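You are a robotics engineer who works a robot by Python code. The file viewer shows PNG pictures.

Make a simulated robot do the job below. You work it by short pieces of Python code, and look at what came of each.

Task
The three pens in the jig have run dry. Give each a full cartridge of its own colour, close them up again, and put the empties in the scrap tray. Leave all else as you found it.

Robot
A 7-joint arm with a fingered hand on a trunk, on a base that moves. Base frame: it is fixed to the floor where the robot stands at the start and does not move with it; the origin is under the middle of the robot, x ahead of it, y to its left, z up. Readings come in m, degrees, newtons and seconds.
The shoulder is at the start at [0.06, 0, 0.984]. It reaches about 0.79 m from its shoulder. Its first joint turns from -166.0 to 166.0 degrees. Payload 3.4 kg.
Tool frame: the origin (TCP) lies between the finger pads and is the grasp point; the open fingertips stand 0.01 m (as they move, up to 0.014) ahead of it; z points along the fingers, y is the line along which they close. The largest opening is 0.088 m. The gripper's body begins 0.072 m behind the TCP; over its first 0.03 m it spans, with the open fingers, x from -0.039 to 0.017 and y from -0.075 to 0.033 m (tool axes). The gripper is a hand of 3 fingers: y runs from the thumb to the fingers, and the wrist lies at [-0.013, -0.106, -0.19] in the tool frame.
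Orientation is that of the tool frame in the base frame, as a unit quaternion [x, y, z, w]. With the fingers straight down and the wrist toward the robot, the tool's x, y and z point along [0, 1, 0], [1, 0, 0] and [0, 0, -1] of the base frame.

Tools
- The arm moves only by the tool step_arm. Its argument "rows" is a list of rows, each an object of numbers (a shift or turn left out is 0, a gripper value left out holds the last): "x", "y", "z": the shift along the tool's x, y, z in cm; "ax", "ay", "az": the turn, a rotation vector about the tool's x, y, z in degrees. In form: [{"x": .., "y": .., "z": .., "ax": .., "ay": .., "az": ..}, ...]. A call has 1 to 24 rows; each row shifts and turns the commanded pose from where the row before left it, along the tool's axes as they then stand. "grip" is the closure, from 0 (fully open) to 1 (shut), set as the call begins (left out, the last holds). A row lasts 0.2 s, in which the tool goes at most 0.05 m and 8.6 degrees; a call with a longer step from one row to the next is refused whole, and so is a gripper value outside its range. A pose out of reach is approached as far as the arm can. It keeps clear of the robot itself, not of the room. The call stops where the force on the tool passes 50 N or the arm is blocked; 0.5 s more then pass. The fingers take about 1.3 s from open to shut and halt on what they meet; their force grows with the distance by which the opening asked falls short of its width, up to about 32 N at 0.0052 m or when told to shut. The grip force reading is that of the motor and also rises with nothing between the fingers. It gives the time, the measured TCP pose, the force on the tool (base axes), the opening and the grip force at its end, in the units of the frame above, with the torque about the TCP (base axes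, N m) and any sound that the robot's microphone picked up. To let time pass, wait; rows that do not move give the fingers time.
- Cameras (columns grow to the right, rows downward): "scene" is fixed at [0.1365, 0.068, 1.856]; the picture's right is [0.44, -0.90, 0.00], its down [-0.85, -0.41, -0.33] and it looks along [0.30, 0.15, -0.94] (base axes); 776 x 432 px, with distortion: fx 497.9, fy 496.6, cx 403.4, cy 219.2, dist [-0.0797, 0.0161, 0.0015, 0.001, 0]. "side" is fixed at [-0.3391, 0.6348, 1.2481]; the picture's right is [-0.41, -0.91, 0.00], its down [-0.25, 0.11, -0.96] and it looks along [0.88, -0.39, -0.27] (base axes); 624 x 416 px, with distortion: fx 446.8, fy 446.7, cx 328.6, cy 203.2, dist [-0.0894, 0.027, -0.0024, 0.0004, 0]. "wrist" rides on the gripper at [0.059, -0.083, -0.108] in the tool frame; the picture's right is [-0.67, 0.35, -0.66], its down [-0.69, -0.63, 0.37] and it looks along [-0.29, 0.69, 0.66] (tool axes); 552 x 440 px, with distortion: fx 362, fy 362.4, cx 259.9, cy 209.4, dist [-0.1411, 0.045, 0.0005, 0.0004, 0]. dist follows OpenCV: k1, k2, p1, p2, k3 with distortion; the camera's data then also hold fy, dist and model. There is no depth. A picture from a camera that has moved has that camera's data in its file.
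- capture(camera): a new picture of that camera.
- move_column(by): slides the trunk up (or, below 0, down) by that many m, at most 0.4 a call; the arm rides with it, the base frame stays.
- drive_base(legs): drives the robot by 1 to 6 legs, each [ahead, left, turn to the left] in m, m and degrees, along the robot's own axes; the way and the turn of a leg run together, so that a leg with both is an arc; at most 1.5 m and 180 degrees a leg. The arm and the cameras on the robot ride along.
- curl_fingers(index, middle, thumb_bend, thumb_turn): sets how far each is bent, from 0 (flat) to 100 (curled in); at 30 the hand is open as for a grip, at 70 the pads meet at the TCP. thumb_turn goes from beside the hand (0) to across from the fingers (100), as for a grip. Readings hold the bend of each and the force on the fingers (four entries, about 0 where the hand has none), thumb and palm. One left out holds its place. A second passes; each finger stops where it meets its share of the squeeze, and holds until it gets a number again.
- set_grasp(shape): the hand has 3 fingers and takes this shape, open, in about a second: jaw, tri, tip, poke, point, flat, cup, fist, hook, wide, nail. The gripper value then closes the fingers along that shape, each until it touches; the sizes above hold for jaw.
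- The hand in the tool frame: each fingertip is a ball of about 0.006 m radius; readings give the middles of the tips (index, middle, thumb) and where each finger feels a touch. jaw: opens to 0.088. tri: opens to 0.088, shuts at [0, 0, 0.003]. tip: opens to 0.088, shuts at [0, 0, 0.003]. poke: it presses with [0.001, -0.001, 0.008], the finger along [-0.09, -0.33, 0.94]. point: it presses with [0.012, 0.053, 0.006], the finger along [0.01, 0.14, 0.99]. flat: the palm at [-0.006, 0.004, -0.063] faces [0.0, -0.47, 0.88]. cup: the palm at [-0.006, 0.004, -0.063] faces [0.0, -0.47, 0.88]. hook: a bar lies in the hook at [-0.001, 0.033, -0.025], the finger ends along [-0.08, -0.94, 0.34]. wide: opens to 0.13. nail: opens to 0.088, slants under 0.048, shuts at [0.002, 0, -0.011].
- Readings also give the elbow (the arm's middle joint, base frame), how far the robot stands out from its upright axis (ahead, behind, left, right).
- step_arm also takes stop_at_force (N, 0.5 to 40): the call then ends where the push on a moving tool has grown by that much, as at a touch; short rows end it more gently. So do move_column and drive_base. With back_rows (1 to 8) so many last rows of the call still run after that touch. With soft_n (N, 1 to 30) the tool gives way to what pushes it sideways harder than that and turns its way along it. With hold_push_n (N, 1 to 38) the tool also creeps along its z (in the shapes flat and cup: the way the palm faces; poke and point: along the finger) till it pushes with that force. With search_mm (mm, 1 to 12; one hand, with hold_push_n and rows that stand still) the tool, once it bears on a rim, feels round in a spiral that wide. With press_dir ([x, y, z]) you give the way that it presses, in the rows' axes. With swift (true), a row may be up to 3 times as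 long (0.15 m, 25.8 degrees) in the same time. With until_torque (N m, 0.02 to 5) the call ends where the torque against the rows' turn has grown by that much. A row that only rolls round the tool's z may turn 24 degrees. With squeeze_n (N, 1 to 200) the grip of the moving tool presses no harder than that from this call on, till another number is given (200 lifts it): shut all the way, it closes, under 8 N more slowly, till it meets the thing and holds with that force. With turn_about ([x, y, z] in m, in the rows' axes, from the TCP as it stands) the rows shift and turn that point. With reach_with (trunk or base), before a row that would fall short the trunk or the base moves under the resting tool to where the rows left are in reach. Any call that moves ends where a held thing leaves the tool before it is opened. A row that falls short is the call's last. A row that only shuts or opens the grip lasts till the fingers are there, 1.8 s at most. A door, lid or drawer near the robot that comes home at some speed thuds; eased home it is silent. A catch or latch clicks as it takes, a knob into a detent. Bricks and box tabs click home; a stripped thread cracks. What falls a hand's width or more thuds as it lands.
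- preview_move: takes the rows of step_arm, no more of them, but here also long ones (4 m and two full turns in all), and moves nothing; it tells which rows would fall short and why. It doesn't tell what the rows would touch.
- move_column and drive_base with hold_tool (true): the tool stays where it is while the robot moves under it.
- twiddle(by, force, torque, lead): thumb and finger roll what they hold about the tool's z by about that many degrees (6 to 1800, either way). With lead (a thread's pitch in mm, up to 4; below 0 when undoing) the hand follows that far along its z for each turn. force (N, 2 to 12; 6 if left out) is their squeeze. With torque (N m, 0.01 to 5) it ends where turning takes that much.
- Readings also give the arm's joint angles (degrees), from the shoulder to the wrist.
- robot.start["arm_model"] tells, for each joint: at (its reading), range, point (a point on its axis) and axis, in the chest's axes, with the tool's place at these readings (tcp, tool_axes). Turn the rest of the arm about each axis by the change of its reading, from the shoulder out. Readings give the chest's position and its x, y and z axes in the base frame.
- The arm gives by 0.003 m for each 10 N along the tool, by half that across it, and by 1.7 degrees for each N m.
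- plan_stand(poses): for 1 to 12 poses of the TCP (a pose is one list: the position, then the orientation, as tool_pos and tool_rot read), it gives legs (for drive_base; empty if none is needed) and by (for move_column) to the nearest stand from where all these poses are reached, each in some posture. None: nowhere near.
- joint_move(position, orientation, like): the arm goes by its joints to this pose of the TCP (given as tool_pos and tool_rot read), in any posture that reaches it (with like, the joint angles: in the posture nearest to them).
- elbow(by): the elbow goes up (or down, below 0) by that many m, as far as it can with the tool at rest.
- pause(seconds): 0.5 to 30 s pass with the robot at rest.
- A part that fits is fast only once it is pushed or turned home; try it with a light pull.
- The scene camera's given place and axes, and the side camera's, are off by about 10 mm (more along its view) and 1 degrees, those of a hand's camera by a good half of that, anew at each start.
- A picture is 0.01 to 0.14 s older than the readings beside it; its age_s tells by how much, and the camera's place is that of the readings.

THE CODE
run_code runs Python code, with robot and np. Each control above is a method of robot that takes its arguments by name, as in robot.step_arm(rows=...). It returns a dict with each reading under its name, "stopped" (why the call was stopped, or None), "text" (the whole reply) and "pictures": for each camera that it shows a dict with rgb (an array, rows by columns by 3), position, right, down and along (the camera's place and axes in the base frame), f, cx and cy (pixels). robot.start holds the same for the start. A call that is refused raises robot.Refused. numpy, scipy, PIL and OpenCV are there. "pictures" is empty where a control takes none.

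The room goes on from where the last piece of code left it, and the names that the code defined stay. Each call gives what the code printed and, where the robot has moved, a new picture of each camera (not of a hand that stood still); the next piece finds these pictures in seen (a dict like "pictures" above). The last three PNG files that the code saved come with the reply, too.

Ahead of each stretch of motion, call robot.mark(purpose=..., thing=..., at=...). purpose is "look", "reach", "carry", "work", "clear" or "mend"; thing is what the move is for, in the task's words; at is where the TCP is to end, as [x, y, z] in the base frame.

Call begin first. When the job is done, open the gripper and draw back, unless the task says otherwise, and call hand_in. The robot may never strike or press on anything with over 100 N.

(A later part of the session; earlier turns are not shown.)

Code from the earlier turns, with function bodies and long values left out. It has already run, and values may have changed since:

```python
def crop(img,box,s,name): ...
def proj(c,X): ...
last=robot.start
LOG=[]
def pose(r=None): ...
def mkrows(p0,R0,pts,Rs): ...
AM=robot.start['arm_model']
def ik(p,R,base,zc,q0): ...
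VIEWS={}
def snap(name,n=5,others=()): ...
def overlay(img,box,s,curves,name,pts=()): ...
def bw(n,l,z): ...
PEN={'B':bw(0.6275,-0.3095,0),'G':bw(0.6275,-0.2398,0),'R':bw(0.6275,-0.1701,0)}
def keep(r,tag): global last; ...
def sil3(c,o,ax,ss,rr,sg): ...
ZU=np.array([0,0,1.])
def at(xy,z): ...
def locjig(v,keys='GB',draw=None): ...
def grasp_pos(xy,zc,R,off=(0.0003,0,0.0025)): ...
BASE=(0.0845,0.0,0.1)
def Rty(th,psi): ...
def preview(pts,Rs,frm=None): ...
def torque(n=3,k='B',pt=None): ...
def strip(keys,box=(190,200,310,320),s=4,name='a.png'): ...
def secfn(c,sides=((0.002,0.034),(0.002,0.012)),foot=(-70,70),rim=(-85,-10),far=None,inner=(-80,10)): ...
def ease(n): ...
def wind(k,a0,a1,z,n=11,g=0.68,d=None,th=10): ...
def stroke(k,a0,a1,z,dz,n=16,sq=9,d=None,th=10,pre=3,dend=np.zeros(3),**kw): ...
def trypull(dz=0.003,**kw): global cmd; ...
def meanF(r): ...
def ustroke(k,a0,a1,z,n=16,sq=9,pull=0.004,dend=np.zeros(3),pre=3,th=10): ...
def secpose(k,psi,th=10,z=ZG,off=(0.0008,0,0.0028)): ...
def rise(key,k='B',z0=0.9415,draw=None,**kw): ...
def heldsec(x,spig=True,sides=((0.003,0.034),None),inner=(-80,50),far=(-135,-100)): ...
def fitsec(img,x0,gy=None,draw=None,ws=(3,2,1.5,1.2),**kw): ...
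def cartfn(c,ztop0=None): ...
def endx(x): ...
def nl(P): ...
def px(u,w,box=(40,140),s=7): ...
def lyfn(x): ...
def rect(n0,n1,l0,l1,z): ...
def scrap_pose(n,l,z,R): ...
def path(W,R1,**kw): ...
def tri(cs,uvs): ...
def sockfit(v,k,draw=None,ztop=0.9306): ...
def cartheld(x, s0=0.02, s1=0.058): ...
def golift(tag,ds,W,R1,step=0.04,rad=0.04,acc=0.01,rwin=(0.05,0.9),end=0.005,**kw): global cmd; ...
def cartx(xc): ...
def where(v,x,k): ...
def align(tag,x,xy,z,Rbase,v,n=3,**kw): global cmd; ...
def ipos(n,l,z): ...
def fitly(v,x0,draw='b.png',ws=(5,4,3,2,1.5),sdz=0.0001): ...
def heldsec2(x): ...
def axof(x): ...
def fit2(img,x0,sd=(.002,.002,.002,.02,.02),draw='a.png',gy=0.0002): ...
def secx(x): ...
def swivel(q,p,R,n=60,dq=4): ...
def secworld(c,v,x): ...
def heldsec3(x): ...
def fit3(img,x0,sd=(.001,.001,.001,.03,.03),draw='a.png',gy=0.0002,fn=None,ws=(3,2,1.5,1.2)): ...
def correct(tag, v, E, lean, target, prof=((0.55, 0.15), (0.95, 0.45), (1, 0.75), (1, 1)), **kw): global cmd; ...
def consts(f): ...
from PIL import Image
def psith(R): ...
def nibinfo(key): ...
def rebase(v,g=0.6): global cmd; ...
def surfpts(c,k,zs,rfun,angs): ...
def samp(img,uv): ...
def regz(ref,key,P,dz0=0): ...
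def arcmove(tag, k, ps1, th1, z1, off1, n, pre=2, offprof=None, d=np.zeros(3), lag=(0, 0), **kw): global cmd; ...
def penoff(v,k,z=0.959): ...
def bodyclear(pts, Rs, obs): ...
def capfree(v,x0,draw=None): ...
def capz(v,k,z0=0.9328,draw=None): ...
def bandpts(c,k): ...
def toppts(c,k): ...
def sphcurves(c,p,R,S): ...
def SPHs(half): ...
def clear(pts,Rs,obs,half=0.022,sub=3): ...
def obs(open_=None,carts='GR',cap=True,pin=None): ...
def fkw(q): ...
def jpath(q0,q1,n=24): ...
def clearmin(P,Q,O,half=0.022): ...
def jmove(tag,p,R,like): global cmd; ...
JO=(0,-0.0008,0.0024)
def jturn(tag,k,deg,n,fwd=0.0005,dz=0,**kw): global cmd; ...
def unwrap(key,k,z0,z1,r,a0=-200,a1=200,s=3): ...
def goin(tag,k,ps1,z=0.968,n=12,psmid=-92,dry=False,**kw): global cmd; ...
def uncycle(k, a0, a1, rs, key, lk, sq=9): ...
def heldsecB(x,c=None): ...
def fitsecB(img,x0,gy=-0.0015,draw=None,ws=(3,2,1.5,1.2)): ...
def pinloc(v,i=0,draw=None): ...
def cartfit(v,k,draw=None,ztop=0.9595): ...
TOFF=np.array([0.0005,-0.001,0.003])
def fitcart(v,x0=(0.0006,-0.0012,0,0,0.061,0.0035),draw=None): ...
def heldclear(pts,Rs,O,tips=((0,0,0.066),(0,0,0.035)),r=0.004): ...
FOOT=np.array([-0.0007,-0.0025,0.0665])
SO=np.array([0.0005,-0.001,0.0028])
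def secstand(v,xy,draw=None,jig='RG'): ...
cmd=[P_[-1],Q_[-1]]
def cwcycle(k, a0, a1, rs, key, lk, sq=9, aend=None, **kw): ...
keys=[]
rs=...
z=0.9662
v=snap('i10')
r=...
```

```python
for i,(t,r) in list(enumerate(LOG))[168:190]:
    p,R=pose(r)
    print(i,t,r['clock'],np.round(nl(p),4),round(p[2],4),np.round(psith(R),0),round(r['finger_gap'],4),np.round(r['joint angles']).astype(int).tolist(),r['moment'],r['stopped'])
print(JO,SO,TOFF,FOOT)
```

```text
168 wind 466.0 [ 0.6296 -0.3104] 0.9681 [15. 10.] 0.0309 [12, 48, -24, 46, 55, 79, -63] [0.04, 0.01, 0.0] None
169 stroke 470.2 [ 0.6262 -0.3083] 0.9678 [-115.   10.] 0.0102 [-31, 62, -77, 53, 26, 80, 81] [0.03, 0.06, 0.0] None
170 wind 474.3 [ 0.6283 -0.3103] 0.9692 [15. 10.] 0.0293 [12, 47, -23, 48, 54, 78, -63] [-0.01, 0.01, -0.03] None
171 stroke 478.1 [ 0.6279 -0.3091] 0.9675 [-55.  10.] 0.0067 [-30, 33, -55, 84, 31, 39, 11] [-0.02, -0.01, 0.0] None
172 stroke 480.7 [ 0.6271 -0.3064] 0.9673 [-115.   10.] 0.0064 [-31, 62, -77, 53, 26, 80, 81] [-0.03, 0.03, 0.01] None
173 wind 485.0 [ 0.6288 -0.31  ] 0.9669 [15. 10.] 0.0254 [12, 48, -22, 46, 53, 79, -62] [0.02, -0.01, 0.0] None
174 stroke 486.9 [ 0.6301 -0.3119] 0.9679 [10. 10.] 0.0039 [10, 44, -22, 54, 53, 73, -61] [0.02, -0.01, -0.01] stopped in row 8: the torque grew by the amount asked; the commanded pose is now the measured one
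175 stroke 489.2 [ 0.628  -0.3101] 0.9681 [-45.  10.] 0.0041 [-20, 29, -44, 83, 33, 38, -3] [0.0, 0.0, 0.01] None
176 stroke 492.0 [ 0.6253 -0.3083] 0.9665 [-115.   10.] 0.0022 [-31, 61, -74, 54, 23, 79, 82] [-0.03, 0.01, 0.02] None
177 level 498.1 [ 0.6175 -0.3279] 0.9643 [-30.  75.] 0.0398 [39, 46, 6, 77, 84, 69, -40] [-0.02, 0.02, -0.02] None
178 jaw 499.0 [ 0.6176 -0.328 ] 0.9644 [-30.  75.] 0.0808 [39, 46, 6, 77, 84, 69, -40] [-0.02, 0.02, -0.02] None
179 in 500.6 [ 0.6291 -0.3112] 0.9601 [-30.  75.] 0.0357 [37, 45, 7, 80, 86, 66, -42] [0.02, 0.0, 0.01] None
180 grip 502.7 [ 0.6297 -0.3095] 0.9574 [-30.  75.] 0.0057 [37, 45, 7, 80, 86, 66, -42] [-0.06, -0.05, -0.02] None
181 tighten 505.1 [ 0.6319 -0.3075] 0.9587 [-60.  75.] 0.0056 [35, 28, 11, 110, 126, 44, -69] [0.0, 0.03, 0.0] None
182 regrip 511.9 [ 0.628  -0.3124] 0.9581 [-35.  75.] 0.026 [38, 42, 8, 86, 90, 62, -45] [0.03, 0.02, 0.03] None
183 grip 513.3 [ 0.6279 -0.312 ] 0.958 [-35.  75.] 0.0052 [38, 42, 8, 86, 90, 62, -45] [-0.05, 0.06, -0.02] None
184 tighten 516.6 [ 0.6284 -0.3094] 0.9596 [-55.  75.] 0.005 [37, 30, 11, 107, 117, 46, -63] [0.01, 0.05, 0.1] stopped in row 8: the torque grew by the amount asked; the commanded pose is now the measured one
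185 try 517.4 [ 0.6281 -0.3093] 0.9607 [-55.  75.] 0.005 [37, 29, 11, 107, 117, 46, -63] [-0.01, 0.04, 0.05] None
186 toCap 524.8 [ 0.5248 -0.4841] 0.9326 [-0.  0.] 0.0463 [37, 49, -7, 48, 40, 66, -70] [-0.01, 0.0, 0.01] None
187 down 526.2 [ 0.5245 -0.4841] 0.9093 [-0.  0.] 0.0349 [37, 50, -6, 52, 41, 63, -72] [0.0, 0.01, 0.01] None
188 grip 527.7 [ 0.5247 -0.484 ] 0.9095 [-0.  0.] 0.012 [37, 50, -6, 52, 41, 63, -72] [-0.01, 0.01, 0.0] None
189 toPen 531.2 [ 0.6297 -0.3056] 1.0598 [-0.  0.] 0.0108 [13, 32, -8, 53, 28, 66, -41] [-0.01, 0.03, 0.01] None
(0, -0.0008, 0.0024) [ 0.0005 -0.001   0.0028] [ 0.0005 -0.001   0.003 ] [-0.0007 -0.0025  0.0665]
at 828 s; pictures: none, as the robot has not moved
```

```python
v=snap('now0',3,('scene','side'))
Image.fromarray(v['img']).resize((1104,880),Image.LANCZOS).save('a.png')
Image.fromarray(v['scene']).resize((1552,864),Image.LANCZOS).save('b.png')
Image.fromarray(v['side']).resize((1248,832),Image.LANCZOS).save('c.png')
print(last['text'])
```

```text
clock: 828.3
tool_pos: [0.6707, -0.0303, 0.9692]
tool_rot: [0.978, -0.19, 0.089, 0.018]
wrist_force: [-2.9, -2.2, 0.0]
moment: [-0.02, -0.03, 0.05]
finger_gap: 0.0063
grasp_force: 10.3
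shape: tip
bend: [66.0, 100.0, 66.0, 100.0]
finger forces: [11.2, 0.1, 0.1, 0.0, 9.4, 0.0]
fingertips: [[0.0012, 0.009, 0.0036], [-0.0076, -0.0025, -0.0481], [-0.0011, -0.0096, 0.0011]]
touch: [[0.0006, 0.0062, 0.0036], -, [-0.0005, -0.0059, 0.0022]]
joint angles: [-31.9, 60.7, -65.9, 43.8, 14.7, 95.6, 104.0]
elbow: [0.3633, 0.0977, 1.0983]
joints allow a turn about the tool's z of: [10.0, -210.0]
trunk travel left (down, up): [-0.458, 0.132]
robot x, y, heading: [0.0864, 0.0006, 0.1]
stands out: [0.677, 0.246, 0.239, 0.237]
chest position: [0.0849, 0.0004, 0.9836]
chest axes: [[1.0, 0.0018, -0.0001], [-0.0018, 1.0, -0.0005], [0.0001, 0.0005, 1.0]]
at 828 s; pictures: a.png, b.png, c.png
```

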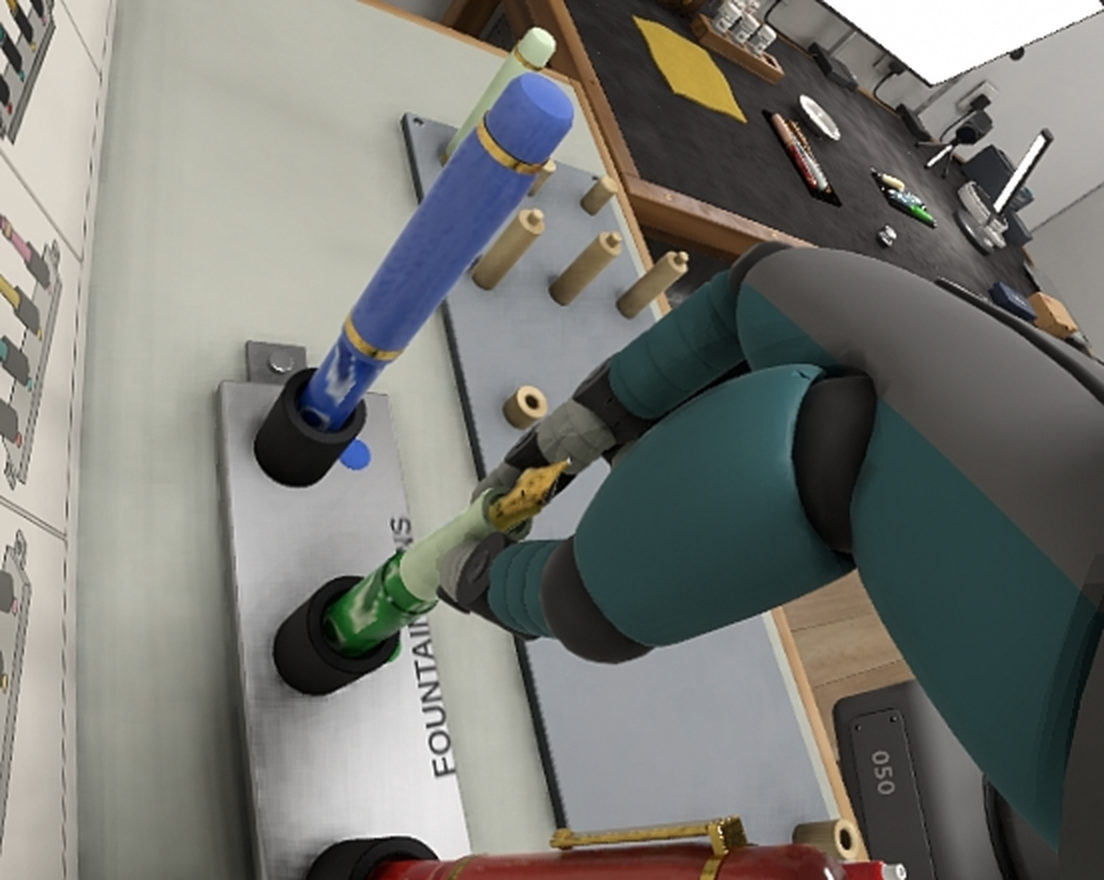

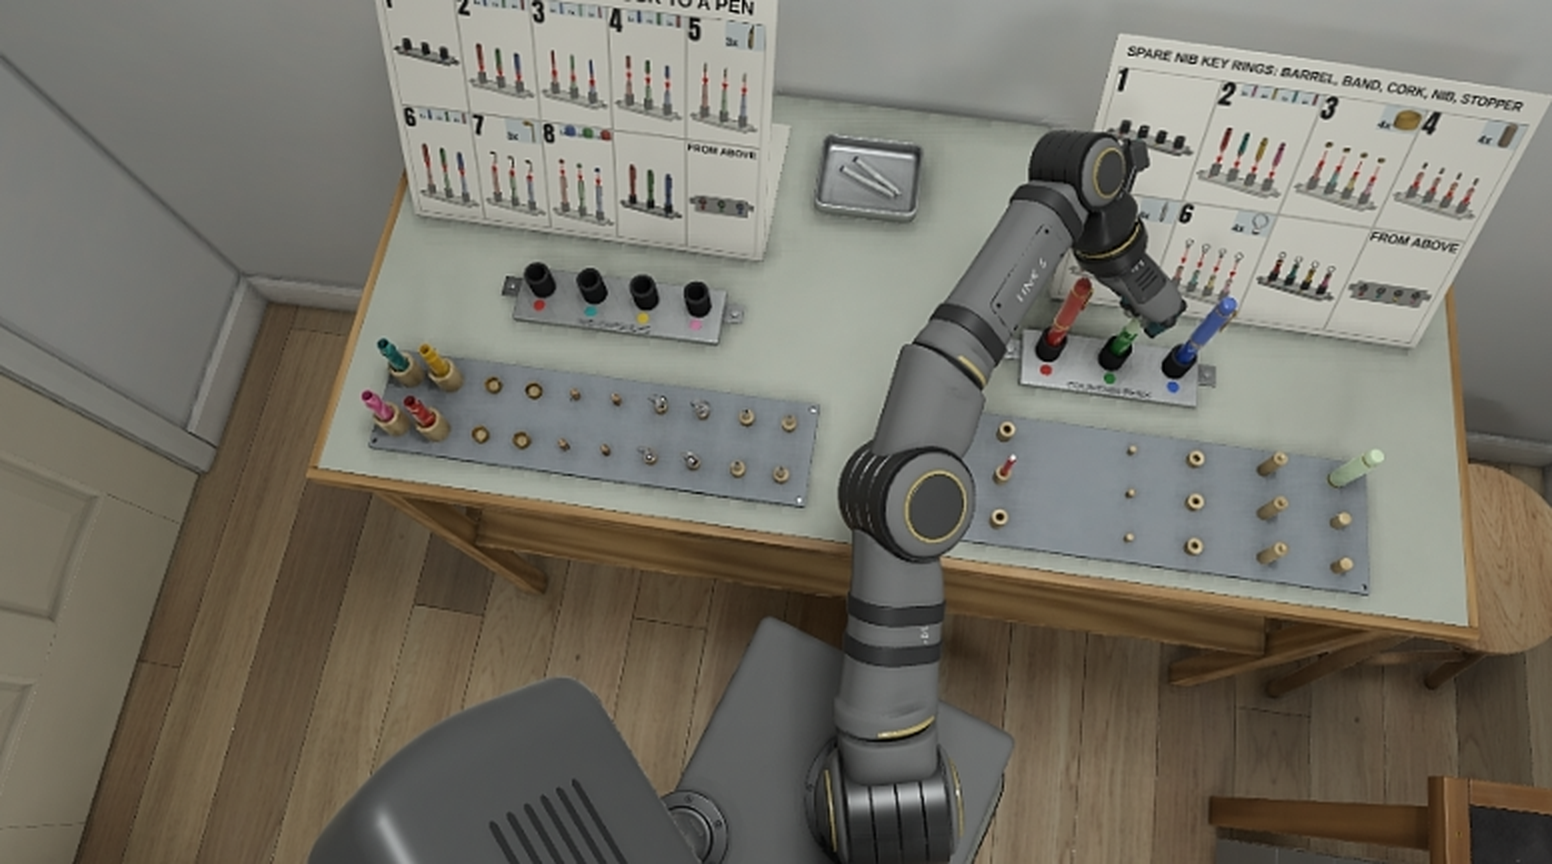

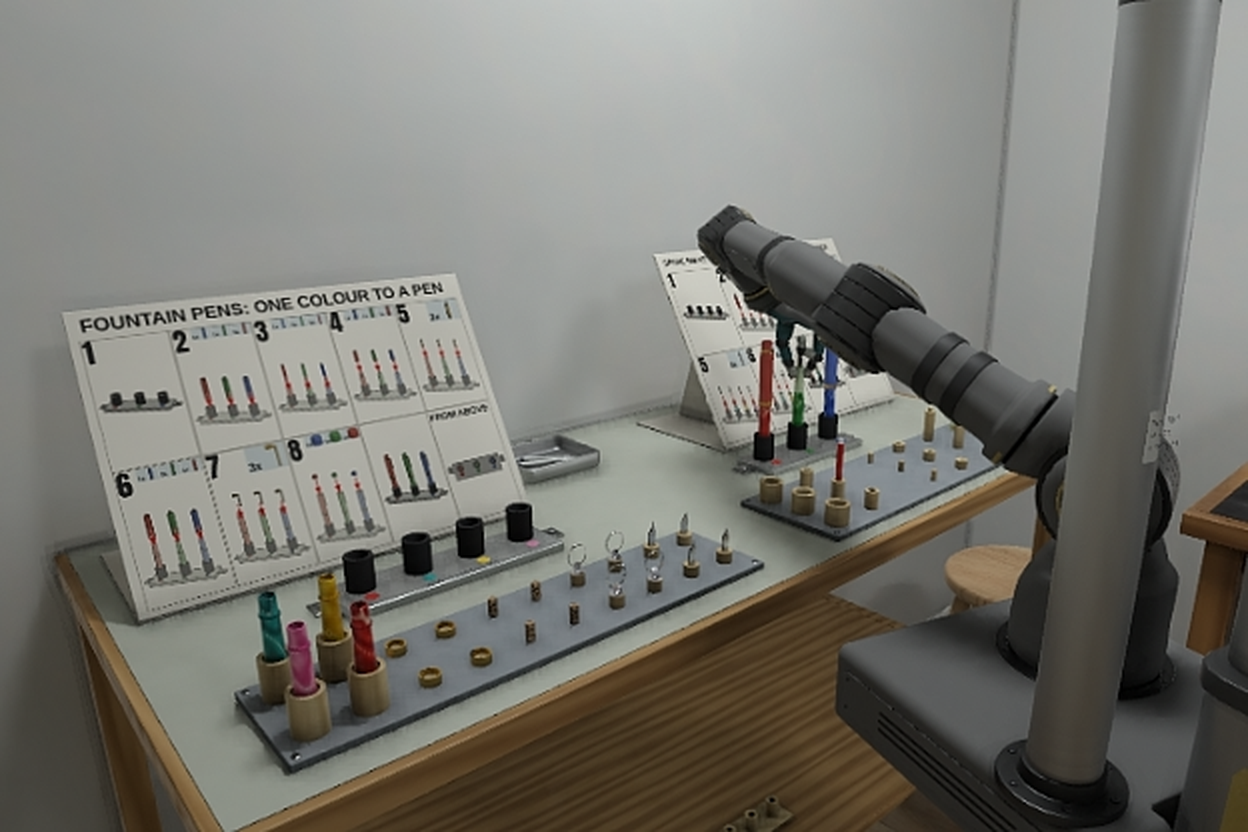

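```python
def outpath(k,pA,thA,psA,n=12,psmid=-92):
    p0,R0=cmd;ps0,th0=psith(R0);u=1-np.r_[ease(n)]   # 1 -> 0
    f=np.clip(u/0.62,0,1);f=1-(1-f)**1.4
    g=np.interp(u,[0,0.5,1],[psA,psmid,ps0]);th=thA+(th0-thA)*np.clip(u/0.7,0,1)
    O=np.array([0.0008,0,0.0028])
    a1=p0+R0@O;a0=pA+Rty(thA,psA)@O
    Rs=[Rty(t_,g_) for t_,g_ in zip(th,g)];pts=[a0+(a1-a0)*f_-R@O for f_,R in zip(f,Rs)]
    return pts,Rs
lG=nl(at(PEN['G'],0.9))[1]
pts,Rs=outpath('G',bw(0.54,lG,0.988),22,-78)
for p,R in zip(pts,Rs): print(np.round(nl(p),4),round(p[2],4),np.round(psith(R),1))
O=obs('G',carts='R')
print(clear([cmd[0]]+pts,[cmd[1]]+Rs,O,half=0.021))
r=robot.preview_move(rows=mkrows(cmd[0],cmd[1],pts,Rs));print(r['text'])
for i in (204,205,206,211,212,213,214,215): print(LOG[i][0],np.round(LOG[i][1]['joint angles']))
```

```text
[ 0.6265 -0.239 ] 0.968 [-126.2   10. ]
[ 0.6264 -0.2392] 0.968 [-119.4   10. ]
[ 0.6263 -0.2393] 0.968 [-112.5   10. ]
[ 0.6263 -0.2395] 0.968 [-105.7   10.3]
[ 0.6249 -0.2396] 0.9683 [-98.8  11.9]
[ 0.6175 -0.2397] 0.97 [-92.   13.4]
[ 0.6072 -0.2397] 0.9724 [-89.5  15. ]
[ 0.5949 -0.2397] 0.9752 [-87.   16.5]
[ 0.581  -0.2398] 0.9784 [-84.4  18.1]
[ 0.5658 -0.2398] 0.982 [-81.9  19.6]
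[ 0.5495 -0.2398] 0.9858 [-79.4  21.2]
[ 0.54   -0.2398] 0.988 [-78.  22.]
{'penB': (27, 5.0, 4), 'penG': (7, 4.7, 2), 'penR': (10, 3.7, 6), 'cartR': (110, 12.0, 2), 'cap': (206, 12.0, 3), 'tall0': (152, 11.7, 1), 'tall1': (163, 12.0, 1), 'tall2': (184, 12.0, 1)}
every row is in reach
fingertips at the last pose, as now bent (base frame): [[0.595, -0.064, 0.986], [0.566, -0.069, 1.031], [0.584, -0.049, 0.987]]
toA [ 23.   1. -14. 115.  53.  31. -22.]
wristUp [  0.  -4.   8. 138.  63. -38.  31.]
in [ -7.  19.   4. 121.  63. -54.  43.]
loosen [ 22.  19.   4. 121. -44. -43. 105.]
back [ 20.  -2.   3. 132. -31. -22.  99.]
wristDown [ -3.  -4.  -5. 116. -38.  36.  91.]
tip [ -3.  -3.  -5. 116. -38.  36.  90.]
in [-12.  49.  -7.  43. -31.  99. 120.]
at 828 s; pictures: scene, wrist, side
```

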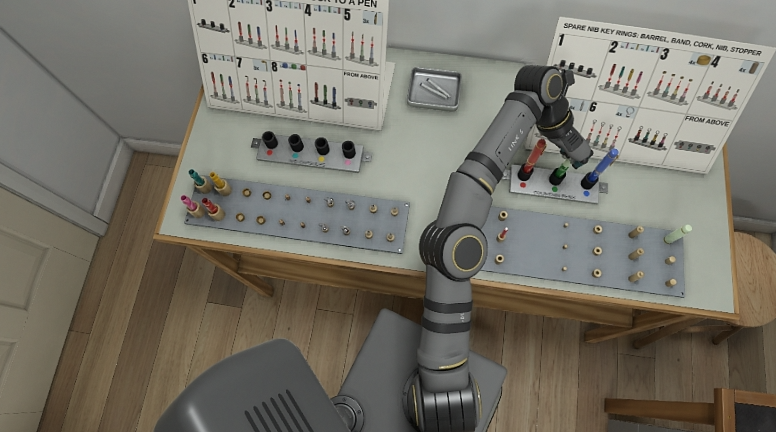

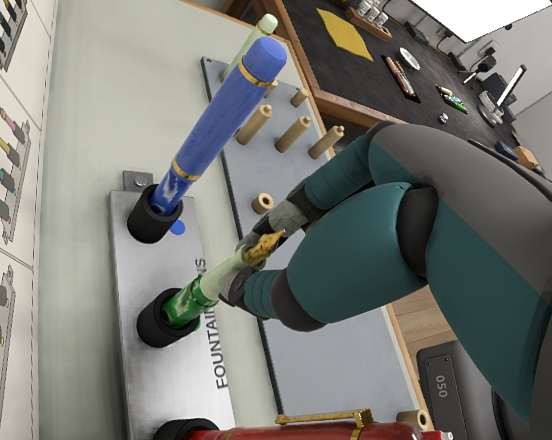

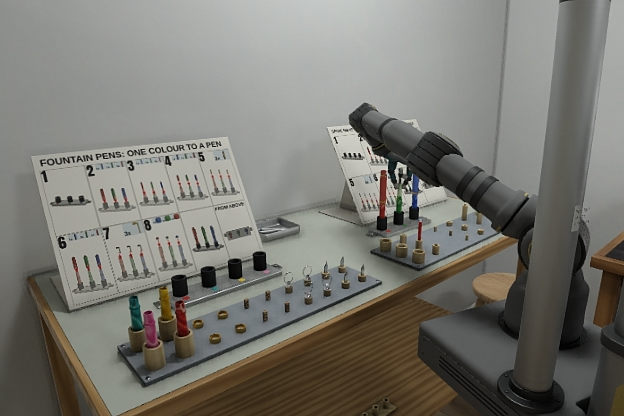

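```python
pA=bw(0.54,lG,0.988)
robot.mark(purpose='reach',thing='green pen section (level grip to tighten it)',at=list(pA))
r=keep(robot.step_arm(rows=[dict(x=0)]+mkrows(cmd[0],cmd[1],pts,Rs),grip=0.64,stop_at_force=None) if False else robot.step_arm(rows=[dict(x=0)]+mkrows(cmd[0],cmd[1],pts,Rs),grip=0.64),'out')
cmd=[pts[-1],Rs[-1]];print(r['joint angles'])
if not r['stopped']:
    r=keep(robot.set_grasp(shape='jaw'),'jaw')
    R=Rty(64,-74);Rg=Rty(73,-60)
    pg=grasp_pos(PEN['G'],0.959,Rg,JO)
    p212,R212=pose(LOG[212][1])
    q,e=ik(p212,R212,BASE,0.982,np.array(LOG[212][1]['joint angles']))
    P,Q,_=jpath(r['joint angles'],q)
    for p_,R_ in list(zip(P,Q))[::2]: print(np.round(nl(p_),3),round(p_[2],3),np.round(psith(R_)))
    print(clear(P,Q,obs('G',carts='R'),half=0.05,sub=1))
```

```text
out | t 832.5 pos [0.5885, -0.0567, 0.9887] F [0.1, 0.2, 0.7] M [-0.02, -0.01, -0.02] gap 0.0338 gf 0.0 stop None []
[-95.7, 16.8, -105.9, 115.7, -4.2, 30.9, 65.0]
jaw | t 833.4 pos [0.5887, -0.0567, 0.9888] F [0.6, 0.2, -0.4] M [0.01, 0.0, 0.01] gap 0.0795 gf 0.0 stop None []
[ 0.541 -0.239] 0.986 [-78.  22.]
[ 0.543 -0.251] 0.965 [-79.  23.]
[ 0.544 -0.261] 0.948 [-80.  25.]
[ 0.546 -0.268] 0.934 [-80.  27.]
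[ 0.548 -0.273] 0.925 [-81.  30.]
[ 0.551 -0.276] 0.922 [-80.  34.]
[ 0.554 -0.278] 0.923 [-80.  38.]
[ 0.558 -0.278] 0.929 [-80.  42.]
[ 0.561 -0.278] 0.939 [-79.  47.]
[ 0.564 -0.276] 0.953 [-78.  52.]
[ 0.566 -0.273] 0.969 [-77.  56.]
[ 0.566 -0.269] 0.985 [-75.  61.]
[ 0.566 -0.263] 1.002 [-74.  64.]
{'penB': (25, 24.0, 0), 'penG': (59, 20.0, 2), 'penR': (67, 24.0, 2), 'cartR': (87, 1.0, 2), 'cap': (140, 14.0, 3), 'tall0': (73, 12.0, 3), 'tall1': (94, 11.0, 3), 'tall2': (124, 12.0, 4)}
at 834 s; pictures: scene, wrist, side
```

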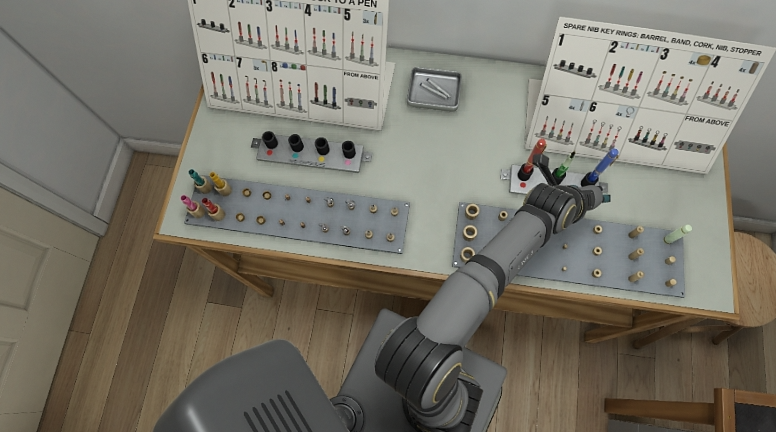

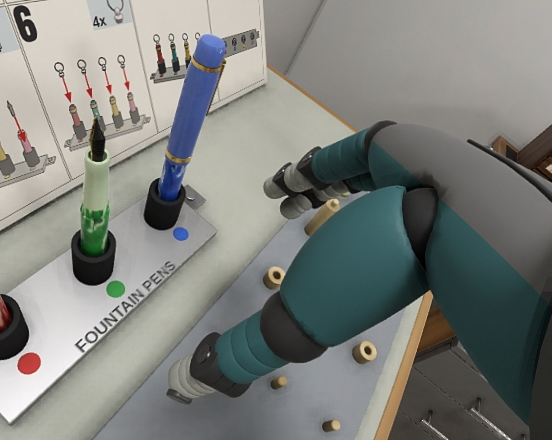

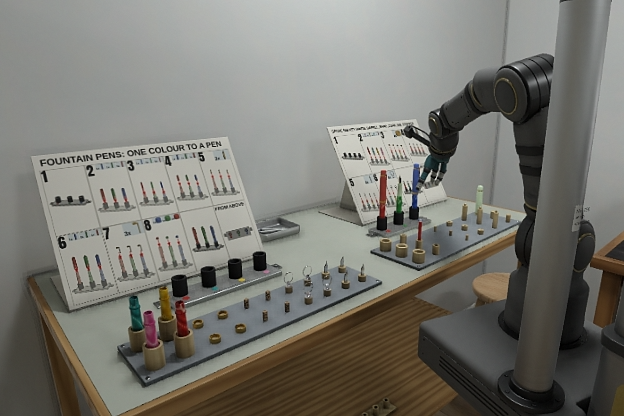

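```python
print(AM['range'])
q0=np.array(last['joint angles'])
RB=Rty(64,-74);pB=p212
Rg=Rty(73,-60);pg=grasp_pos(PEN['G'],0.959,Rg,JO)
for q1 in (-90,-60,-40,-20,0,20):
    seed=np.array([q1,5,q1-17,132,-31,-22,99.])
    q,e=ik(pB,RB,BASE,0.982,seed)
    P,Q,_=jpath(q0,q)
    print(q1,np.round(q),round(e,2),'minz',round(min(p[2] for p in P),3),'clr',round(clearmin(P,Q,obs('G',carts='R'),half=0.05),3))
    # track
    qq=q.copy()
    for f in np.linspace(0,1,6)[1:]:
        qq,e=ik(pB+(pg-pB)*f,Rty(64+9*f,-74+14*f),BASE,0.982,qq)
    print('    at -60',np.round(qq),round(e,2),'elbow',np.round(fkw(qq)[2][3],3))
    for ps in np.arange(-64,-109,-4):
        R=Rty(73,ps);qq,e=ik(grasp_pos(PEN['G'],0.959,R,JO),R,BASE,0.982,qq)
        if ps in(-84,-108): print('    at',ps,np.round(qq),round(e,2),'elbow',np.round(fkw(qq)[2][3],3))
```

```text
[[-164.0, 164.0], [-84.0, 118.0], [-147.0, 147.0], [2.0, 147.0], [-164.0, 164.0], [-115.0, 115.0], [-172.0, 172.0]]
-90 [ -94.    8. -114.  132.  -39.  -25.  112.] 0.0 minz 0.986 clr 0.025
    at -60 [-112.  -29. -124.  122.  -35.  -31.   80.] 0.0 elbow [ 0.226 -0.124  1.2  ]
    at -84 [-134.  -19. -134.  129.   22.  -44.   52.] 0.0 elbow [ 0.238 -0.061  1.221]
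    at -108 [-150.  -27. -133.  120.   59.  -68.   34.] 0.0 elbow [ 0.277 -0.048  1.205]
-60 [-49.  -7. -65. 132. -20. -19.  83.] 0.01 minz 0.95 clr 0.025
    at -60 [-30.  27. -52. 122. -40. -54. 123.] 0.0 elbow [0.279 0.045 1.204]
    at -84 [-56.  27. -63. 129.   6. -36. 100.] 0.0 elbow [0.245 0.092 1.207]
    at -108 [-79.  70. -85. 120.  57.  -1.  97.] 0.0 elbow [0.224 0.235 1.07 ]
-40 [-37.  -5. -53. 132. -25. -20.  89.] 0.0 minz 0.946 clr 0.025
    at -60 [-24.  25. -46. 122. -41. -52. 120.] 0.0 elbow [0.274 0.031 1.209]
    at -84 [-49.  22. -54. 129.   9. -36.  92.] 0.0 elbow [0.243 0.069 1.216]
    at -108 [-69.  39. -66. 120.  78. -28.  54.] 0.0 elbow [0.236 0.152 1.176]
-20 [-19.  -4. -36. 132. -28. -20.  94.] 0.0 minz 0.938 clr 0.025
    at -60 [-12.  21. -32. 122. -41. -49. 115.] 0.0 elbow [0.266 0.008 1.215]
    at -84 [-33.  17. -37. 129.  14. -38.  81.] 0.0 elbow [0.241 0.037 1.224]
    at -108 [-46.  23. -37. 120.  72. -44.  47.] 0.0 elbow [0.249 0.079 1.21 ]
0 [  0.  -3. -17. 132. -30. -21.  97.] 0.0 minz 0.93 clr 0.025
    at -60 [  4.  18. -15. 122. -41. -45. 109.] 0.0 elbow [ 0.258 -0.016  1.219]
    at -84 [-14.  14. -17. 129.  16. -39.  73.] 0.0 elbow [0.24  0.013 1.227]
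    at -108 [-25.  20. -14. 120.  68. -51.  44.] 0.0 elbow [0.257 0.043 1.216]
20 [ 20.  -3.   3. 132. -31. -21.  99.] 0.0 minz 0.922 clr 0.018
    at -60 [ 21.  18.   4. 122. -41. -42. 104.] 0.0 elbow [ 0.251 -0.039  1.22 ]
    at -84 [  5.  14.   3. 129.  18. -40.  68.] 0.0 elbow [ 0.239 -0.006  1.227]
    at -108 [ -7.  19.   6. 120.  66. -56.  41.] 0.0 elbow [0.262 0.017 1.217]
at 834 s; pictures: none, as the robot has not moved
```

```python
seed=np.array([-28,-4,-45,132,-27,-20,92.]);q,e=ik(pB,RB,BASE,0.982,seed)
P,Q,_=jpath(q0,q);print(np.round(q),min(p[2] for p in P),clear(P,Q,obs('G',carts='R'),half=0.05,sub=1))
robot.mark(purpose='reach',thing='green pen section (level grip to tighten it)',at=list(pg))
r=jmove('wristUp',pB,RB,q)
pts,Rs=arcmove('in','G',-60,73,0.959,(0,-0.0014,0.0026),7,pre=0,dry=True)
for p,R in zip(pts,Rs): print(np.round(nl(p),4),round(p[2],4),np.round(psith(R),1),np.round(R.T@(at(PEN['G'],0.959)-p),4))
print(clear([cmd[0]]+pts[:4],[cmd[1]]+Rs[:4],obs('G',carts='R'),half=0.05))
print(clear([cmd[0]]+pts,[cmd[1]]+Rs,obs('G',carts='R'),half=0.022))
preview(pts,Rs)
```

```text
[-28.  -4. -45. 132. -26. -20.  92.] 0.9423506537843986 {'penB': (25, 24.0, 0), 'penG': (61, 20.0, 2), 'penR': (67, 24.0, 2), 'cartR': (88, 0.0, 2), 'cap': (145, 14.0, 3), 'tall0': (82, 11.0, 1), 'tall1': (107, 12.0, 3), 'tall2': (137, 14.0, 4)}
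wristUp | t 836.4 pos [0.6184, -0.0729, 1.003] F [-0.2, 0.6, -0.1] M [0.01, 0.0, -0.02] gap 0.0807 gf 0.0 stop None []
   q [-29.3, -3.9, -46.0, 132.5, -26.7, -20.7, 92.5] err [-1.5 -0.2  1.4] [ 0.15 -0.14 -0.13]
[ 0.572 -0.262] 0.997 [-72.7  64.8] [-0.009  -0.0048  0.0701]
[ 0.5825 -0.2602] 0.9891 [-70.4  66.3] [-0.0078 -0.0042  0.0572]
[ 0.5927 -0.2576] 0.9817 [-68.1  67.8] [-0.0063 -0.0035  0.0446]
[ 0.6026 -0.2542] 0.9749 [-65.9  69.2] [-0.0047 -0.0029  0.0324]
[ 0.6121 -0.25  ] 0.9685 [-63.6  70.7] [-0.0029 -0.0023  0.0204]
[ 0.6212 -0.2452] 0.9627 [-61.3  72.2] [-0.0011 -0.0017  0.0088]
[ 0.626  -0.2423] 0.9598 [-60.  73.] [ 0.     -0.0014  0.0026]
{'penB': (-5, 4.0, 1), 'penG': (40, 4.0, 2), 'penR': (39, 4.0, 2), 'cartR': (101, 4.0, 9), 'cap': (167, 0.7, 3), 'tall0': (122, 4.0, 7), 'tall1': (131, 4.0, 7), 'tall2': (151, 3.0, 7)}
{'penB': (13, 6.0, 3), 'penG': (7, 7.0, 2), 'penR': (34, 7.0, 2), 'cartR': (91, 7.0, 9), 'cap': (170, 3.0, 4), 'tall0': (117, 6.3, 7), 'tall1': (131, 4.7, 7), 'tall2': (136, 7.0, 10)}
every row is in reach
fingertips at the last pose, as now bent (base frame): [[0.709, -0.065, 0.964], [0.708, -0.066, 0.95], [0.634, -0.001, 0.959]]
at 837 s; pictures: scene, wrist, side
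```

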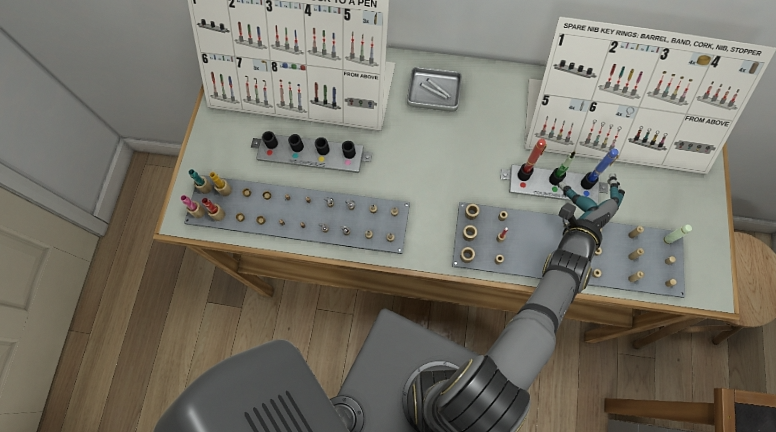

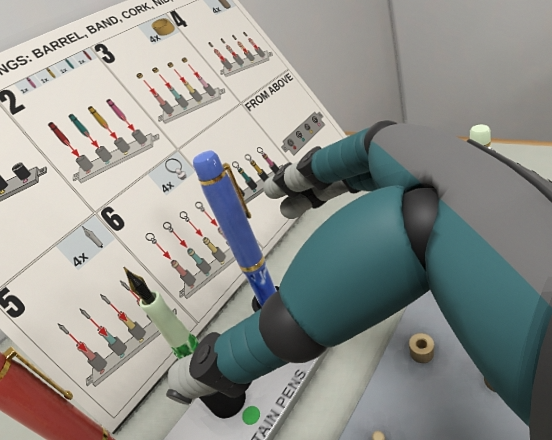

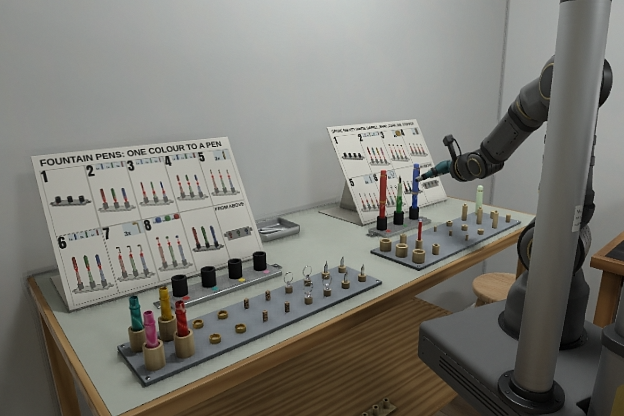

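```python
r=arcmove('in','G',-60,73,0.959,(0,-0.0014,0.0026),7,pre=0,grip=0.66,stop_at_force=5)
v=snap('t0');locjig(v,'GB',draw='b.png') if False else None
Image.fromarray(v['img']).resize((1104,880),Image.LANCZOS).save('a.png')
```

```text
in | t 842.5 pos [0.6694, -0.0344, 0.9598] F [-0.5, -0.2, -0.2] M [0.05, 0.0, 0.02] gap 0.0286 gf 0.1 stop None []
   q [-20.4, 23.9, -41.7, 121.8, -41.0, -51.5, 118.1] [0.1, 0.0, 0.0, 0.0, 0.0, 0.1]
at 843 s; pictures: scene, wrist, side, a.png
```

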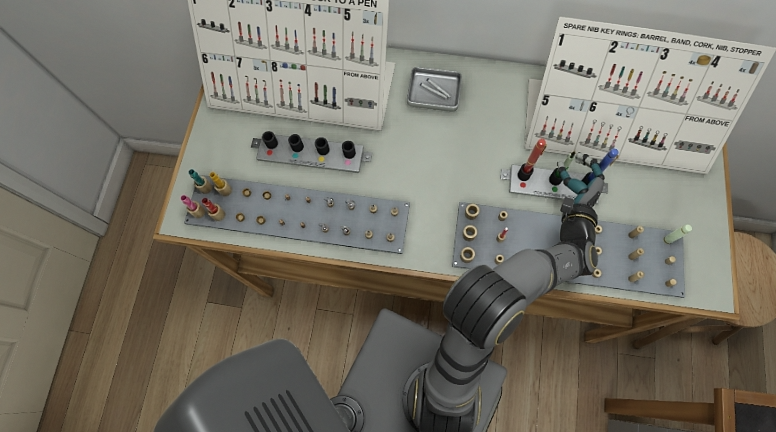

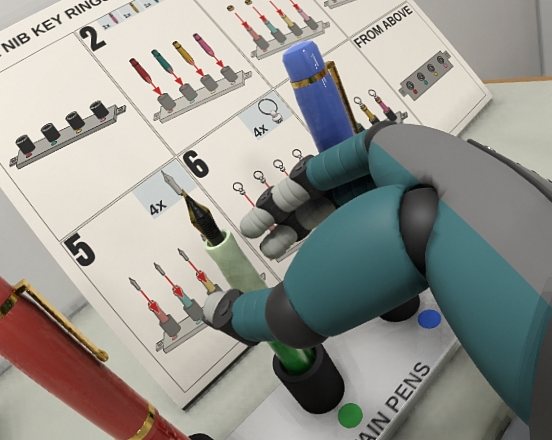

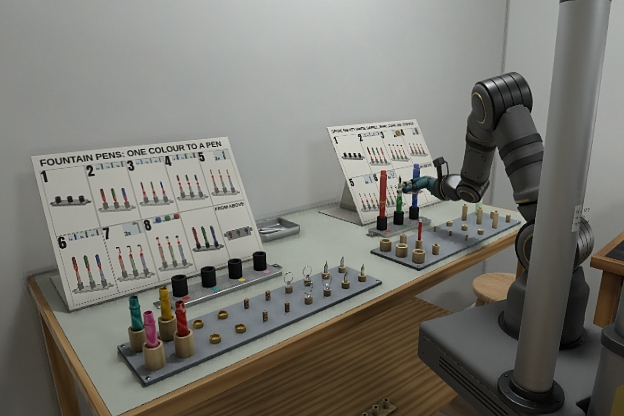

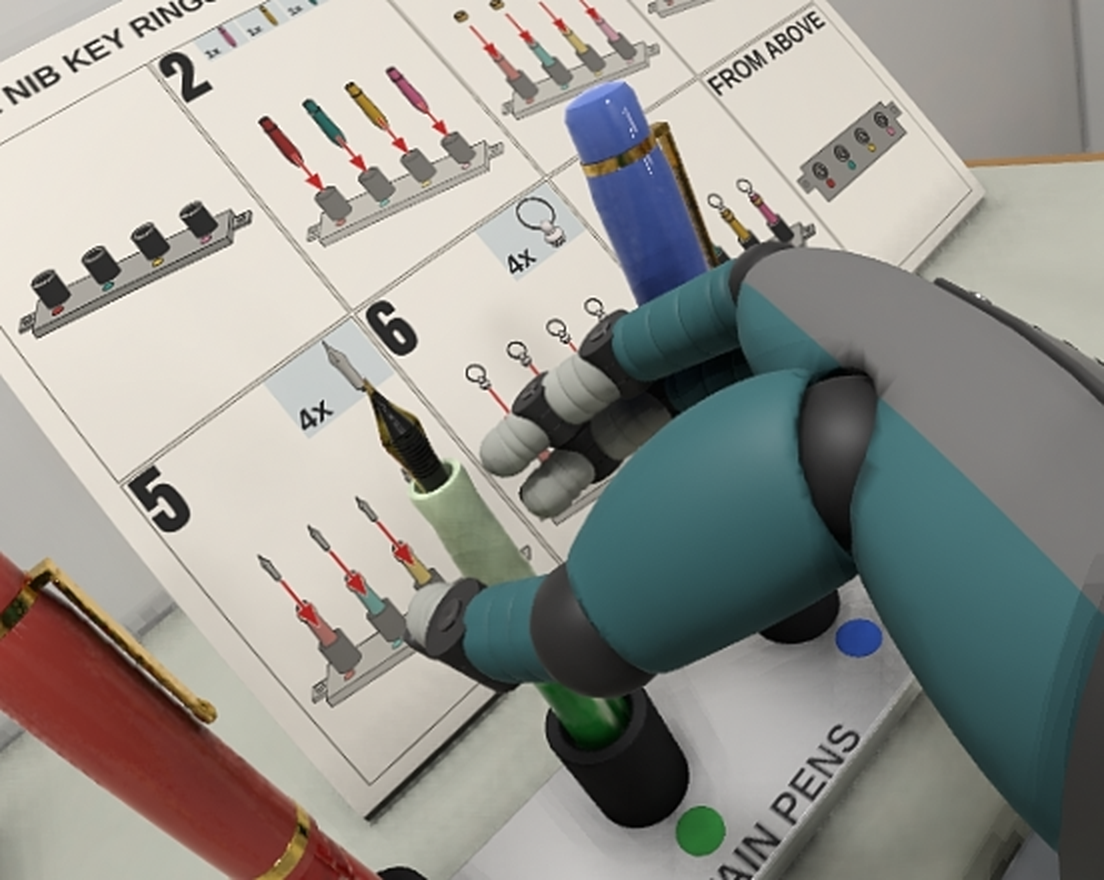

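```python
v=VIEWS['t0'];locjig(v,'GB',draw='b.png');g=penoff(v,'G')
c=v['true']
cur=[]
for sg in (1,-1): cur.append((proj(c,sil3(c,at(PEN['G'],0),ZU,np.linspace(0.90,0.9765,10),0.0055,sg)),'red'))
cur.append((proj(c,np.array([at(PEN['G'],z) for z in (0.9765,1.001)])),'yellow'))
overlay(v['img'],(150,160,380,430),4,cur,'a.png')
print([k for k in VIEWS.keys()][-70:])
```

```text
loc [ 1.55  2.02 -0.68  0.1   0.02] (88, 96, 0.07) true [ 0.6694 -0.0364  0.9606] true-cmd [-0.95 -1.77  0.85] [-0.18 -0.13  0.29]
pen in tool [ 0.   -1.85  4.65] z 0.9606
['e21', 'f1', 'f2', 'f3', 'f4', 'f5', 'f6', 'f7', 'f8', 'f9', 'f10', 'f11', 'g1', 'g2', 'g3', 'g4', 'g5', 'g6', 'g7', 'g8', 'g9', 'g10', 'g11', 'g12', 'g13', 'g14', 'h0', 'h1', 'h2', 'h3', 'h4', 'h5', 'h6', 'h7', 'h8', 'h9', 'h10', 'h11', 'h12', 'h13', 'h14', 'h15', 'h16', 'h17', 'h18', 'h19', 'h20', 'h21', 'h22', 'h23', 'h24', 'h25', 'h26', 'h27', 'h28', 'h29', 'h30', 'i0', 'i1', 'i2', 'i3', 'i4', 'i5', 'i6', 'i7', 'i8', 'i9', 'i10', 'now0', 't0']
at 843 s; pictures: b.png, a.png
```

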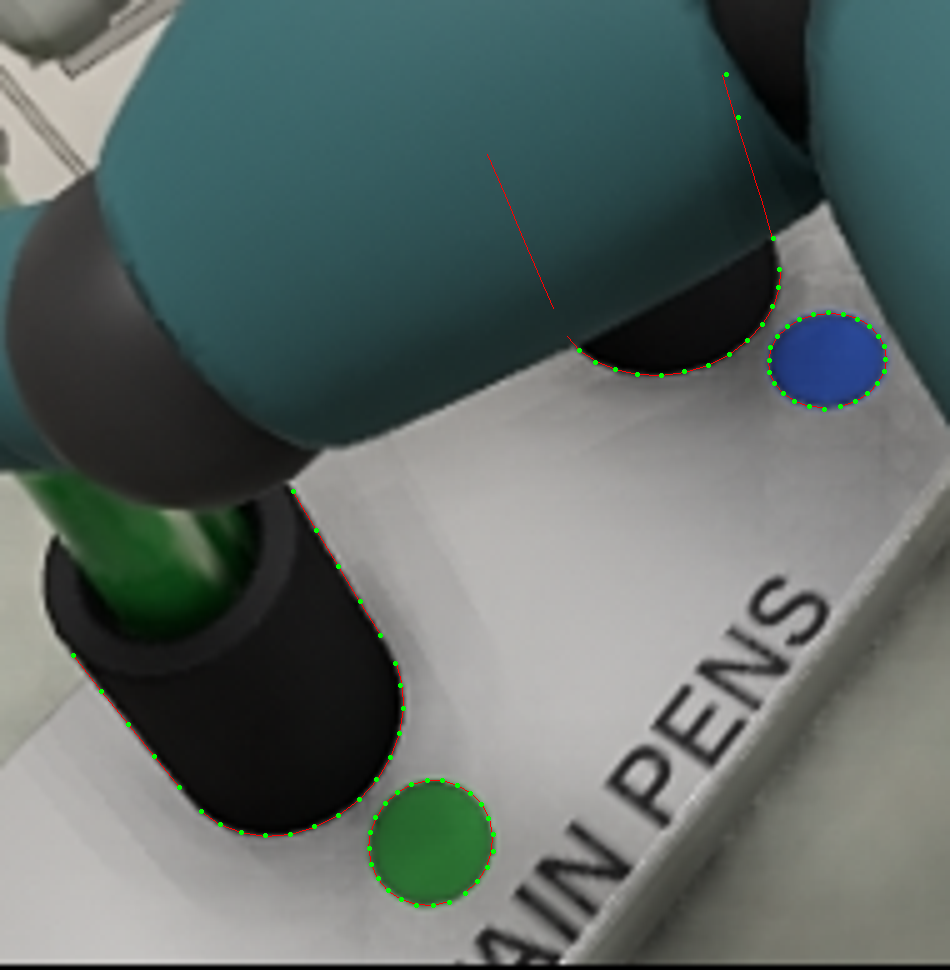

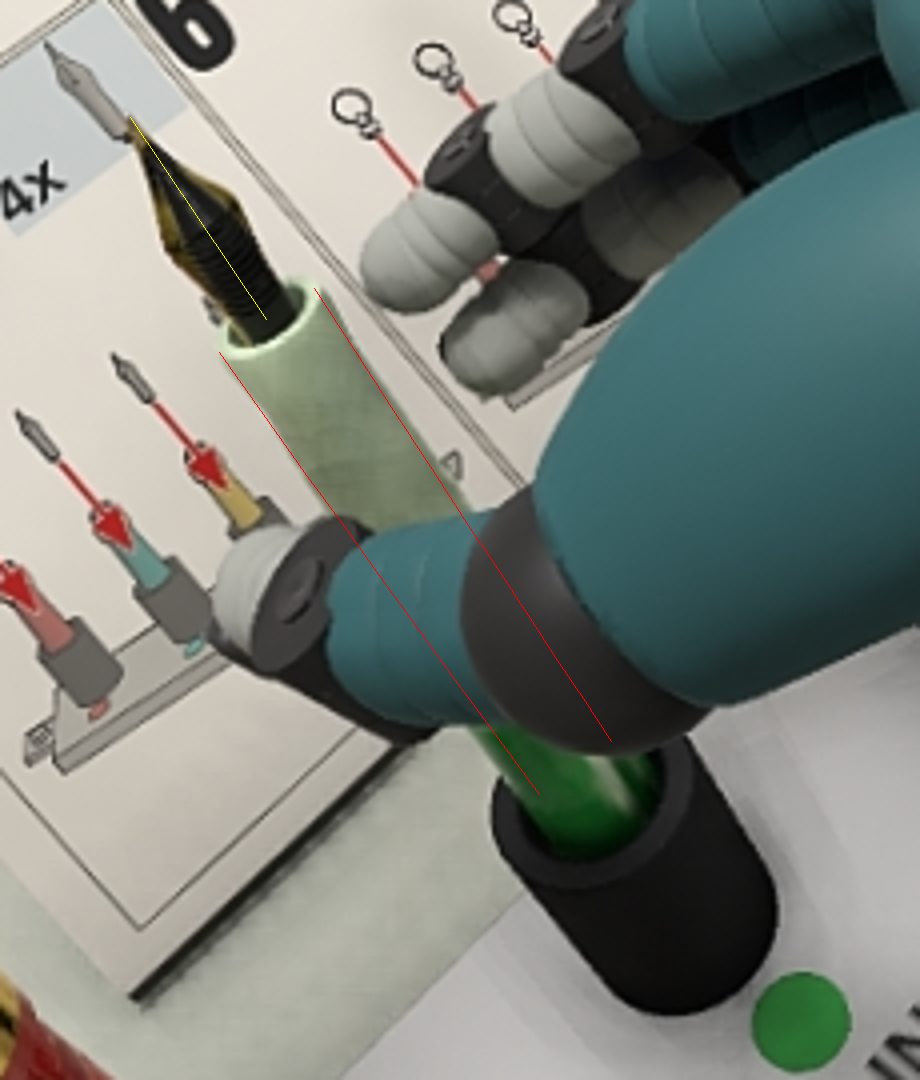

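```python
rebase(v,1.0)
R1=cmd[1];p1=at(PEN['G'],0.9588)-R1@np.array([0,-0.0014,0.0024])
print((p1-cmd[0])*1000)
robot.mark(purpose='reach',thing='green pen section (level grip to tighten it)',at=list(p1))
r=keep(robot.step_arm(rows=mkrows(cmd[0],cmd[1],[p1],[R1])+[dict(x=0)]*3,grip=1,squeeze_n=22),'grip');cmd=[p1,R1]
print(r['fingertips'],r['touch'],r['finger forces'])
v=snap('t1');locjig(v,'GB');g=penoff(v,'G')
crop(v['img'],(130,140,400,440),4,'a.png')
```

```text
[ 1.0933  1.9108 -1.1048]
grip | t 843.8 pos [0.6717, -0.0335, 0.9592] F [0.6, 1.3, -0.8] M [-0.02, 0.01, 0.02] gap 0.0073 gf 22.3 stop None ['mean force: [0.36, -0.03, 0.01]']
[[0.0048, 0.0083, 0.0039], [-0.0092, 0.0105, 0.0031], [0.0001, -0.0118, 0.0013]] [[0.0043, 0.0051, 0.0021], [-0.0091, 0.0053, 0.0042], [-0.0006, -0.0068, 0.0024]] [4.3, 2.9, 0.0, 0.1, 7.4, 0.1]
loc [ 1.18  1.7  -0.46  0.08  0.03] (89, 96, 0.09) true [ 0.6708 -0.0341  0.9604] true-cmd [0.26 0.34 0.94] [-0.16  0.01 -0.01]
pen in tool [ 0.   -1.37  1.96] z 0.9604
at 844 s; pictures: scene, wrist, side, a.png
```

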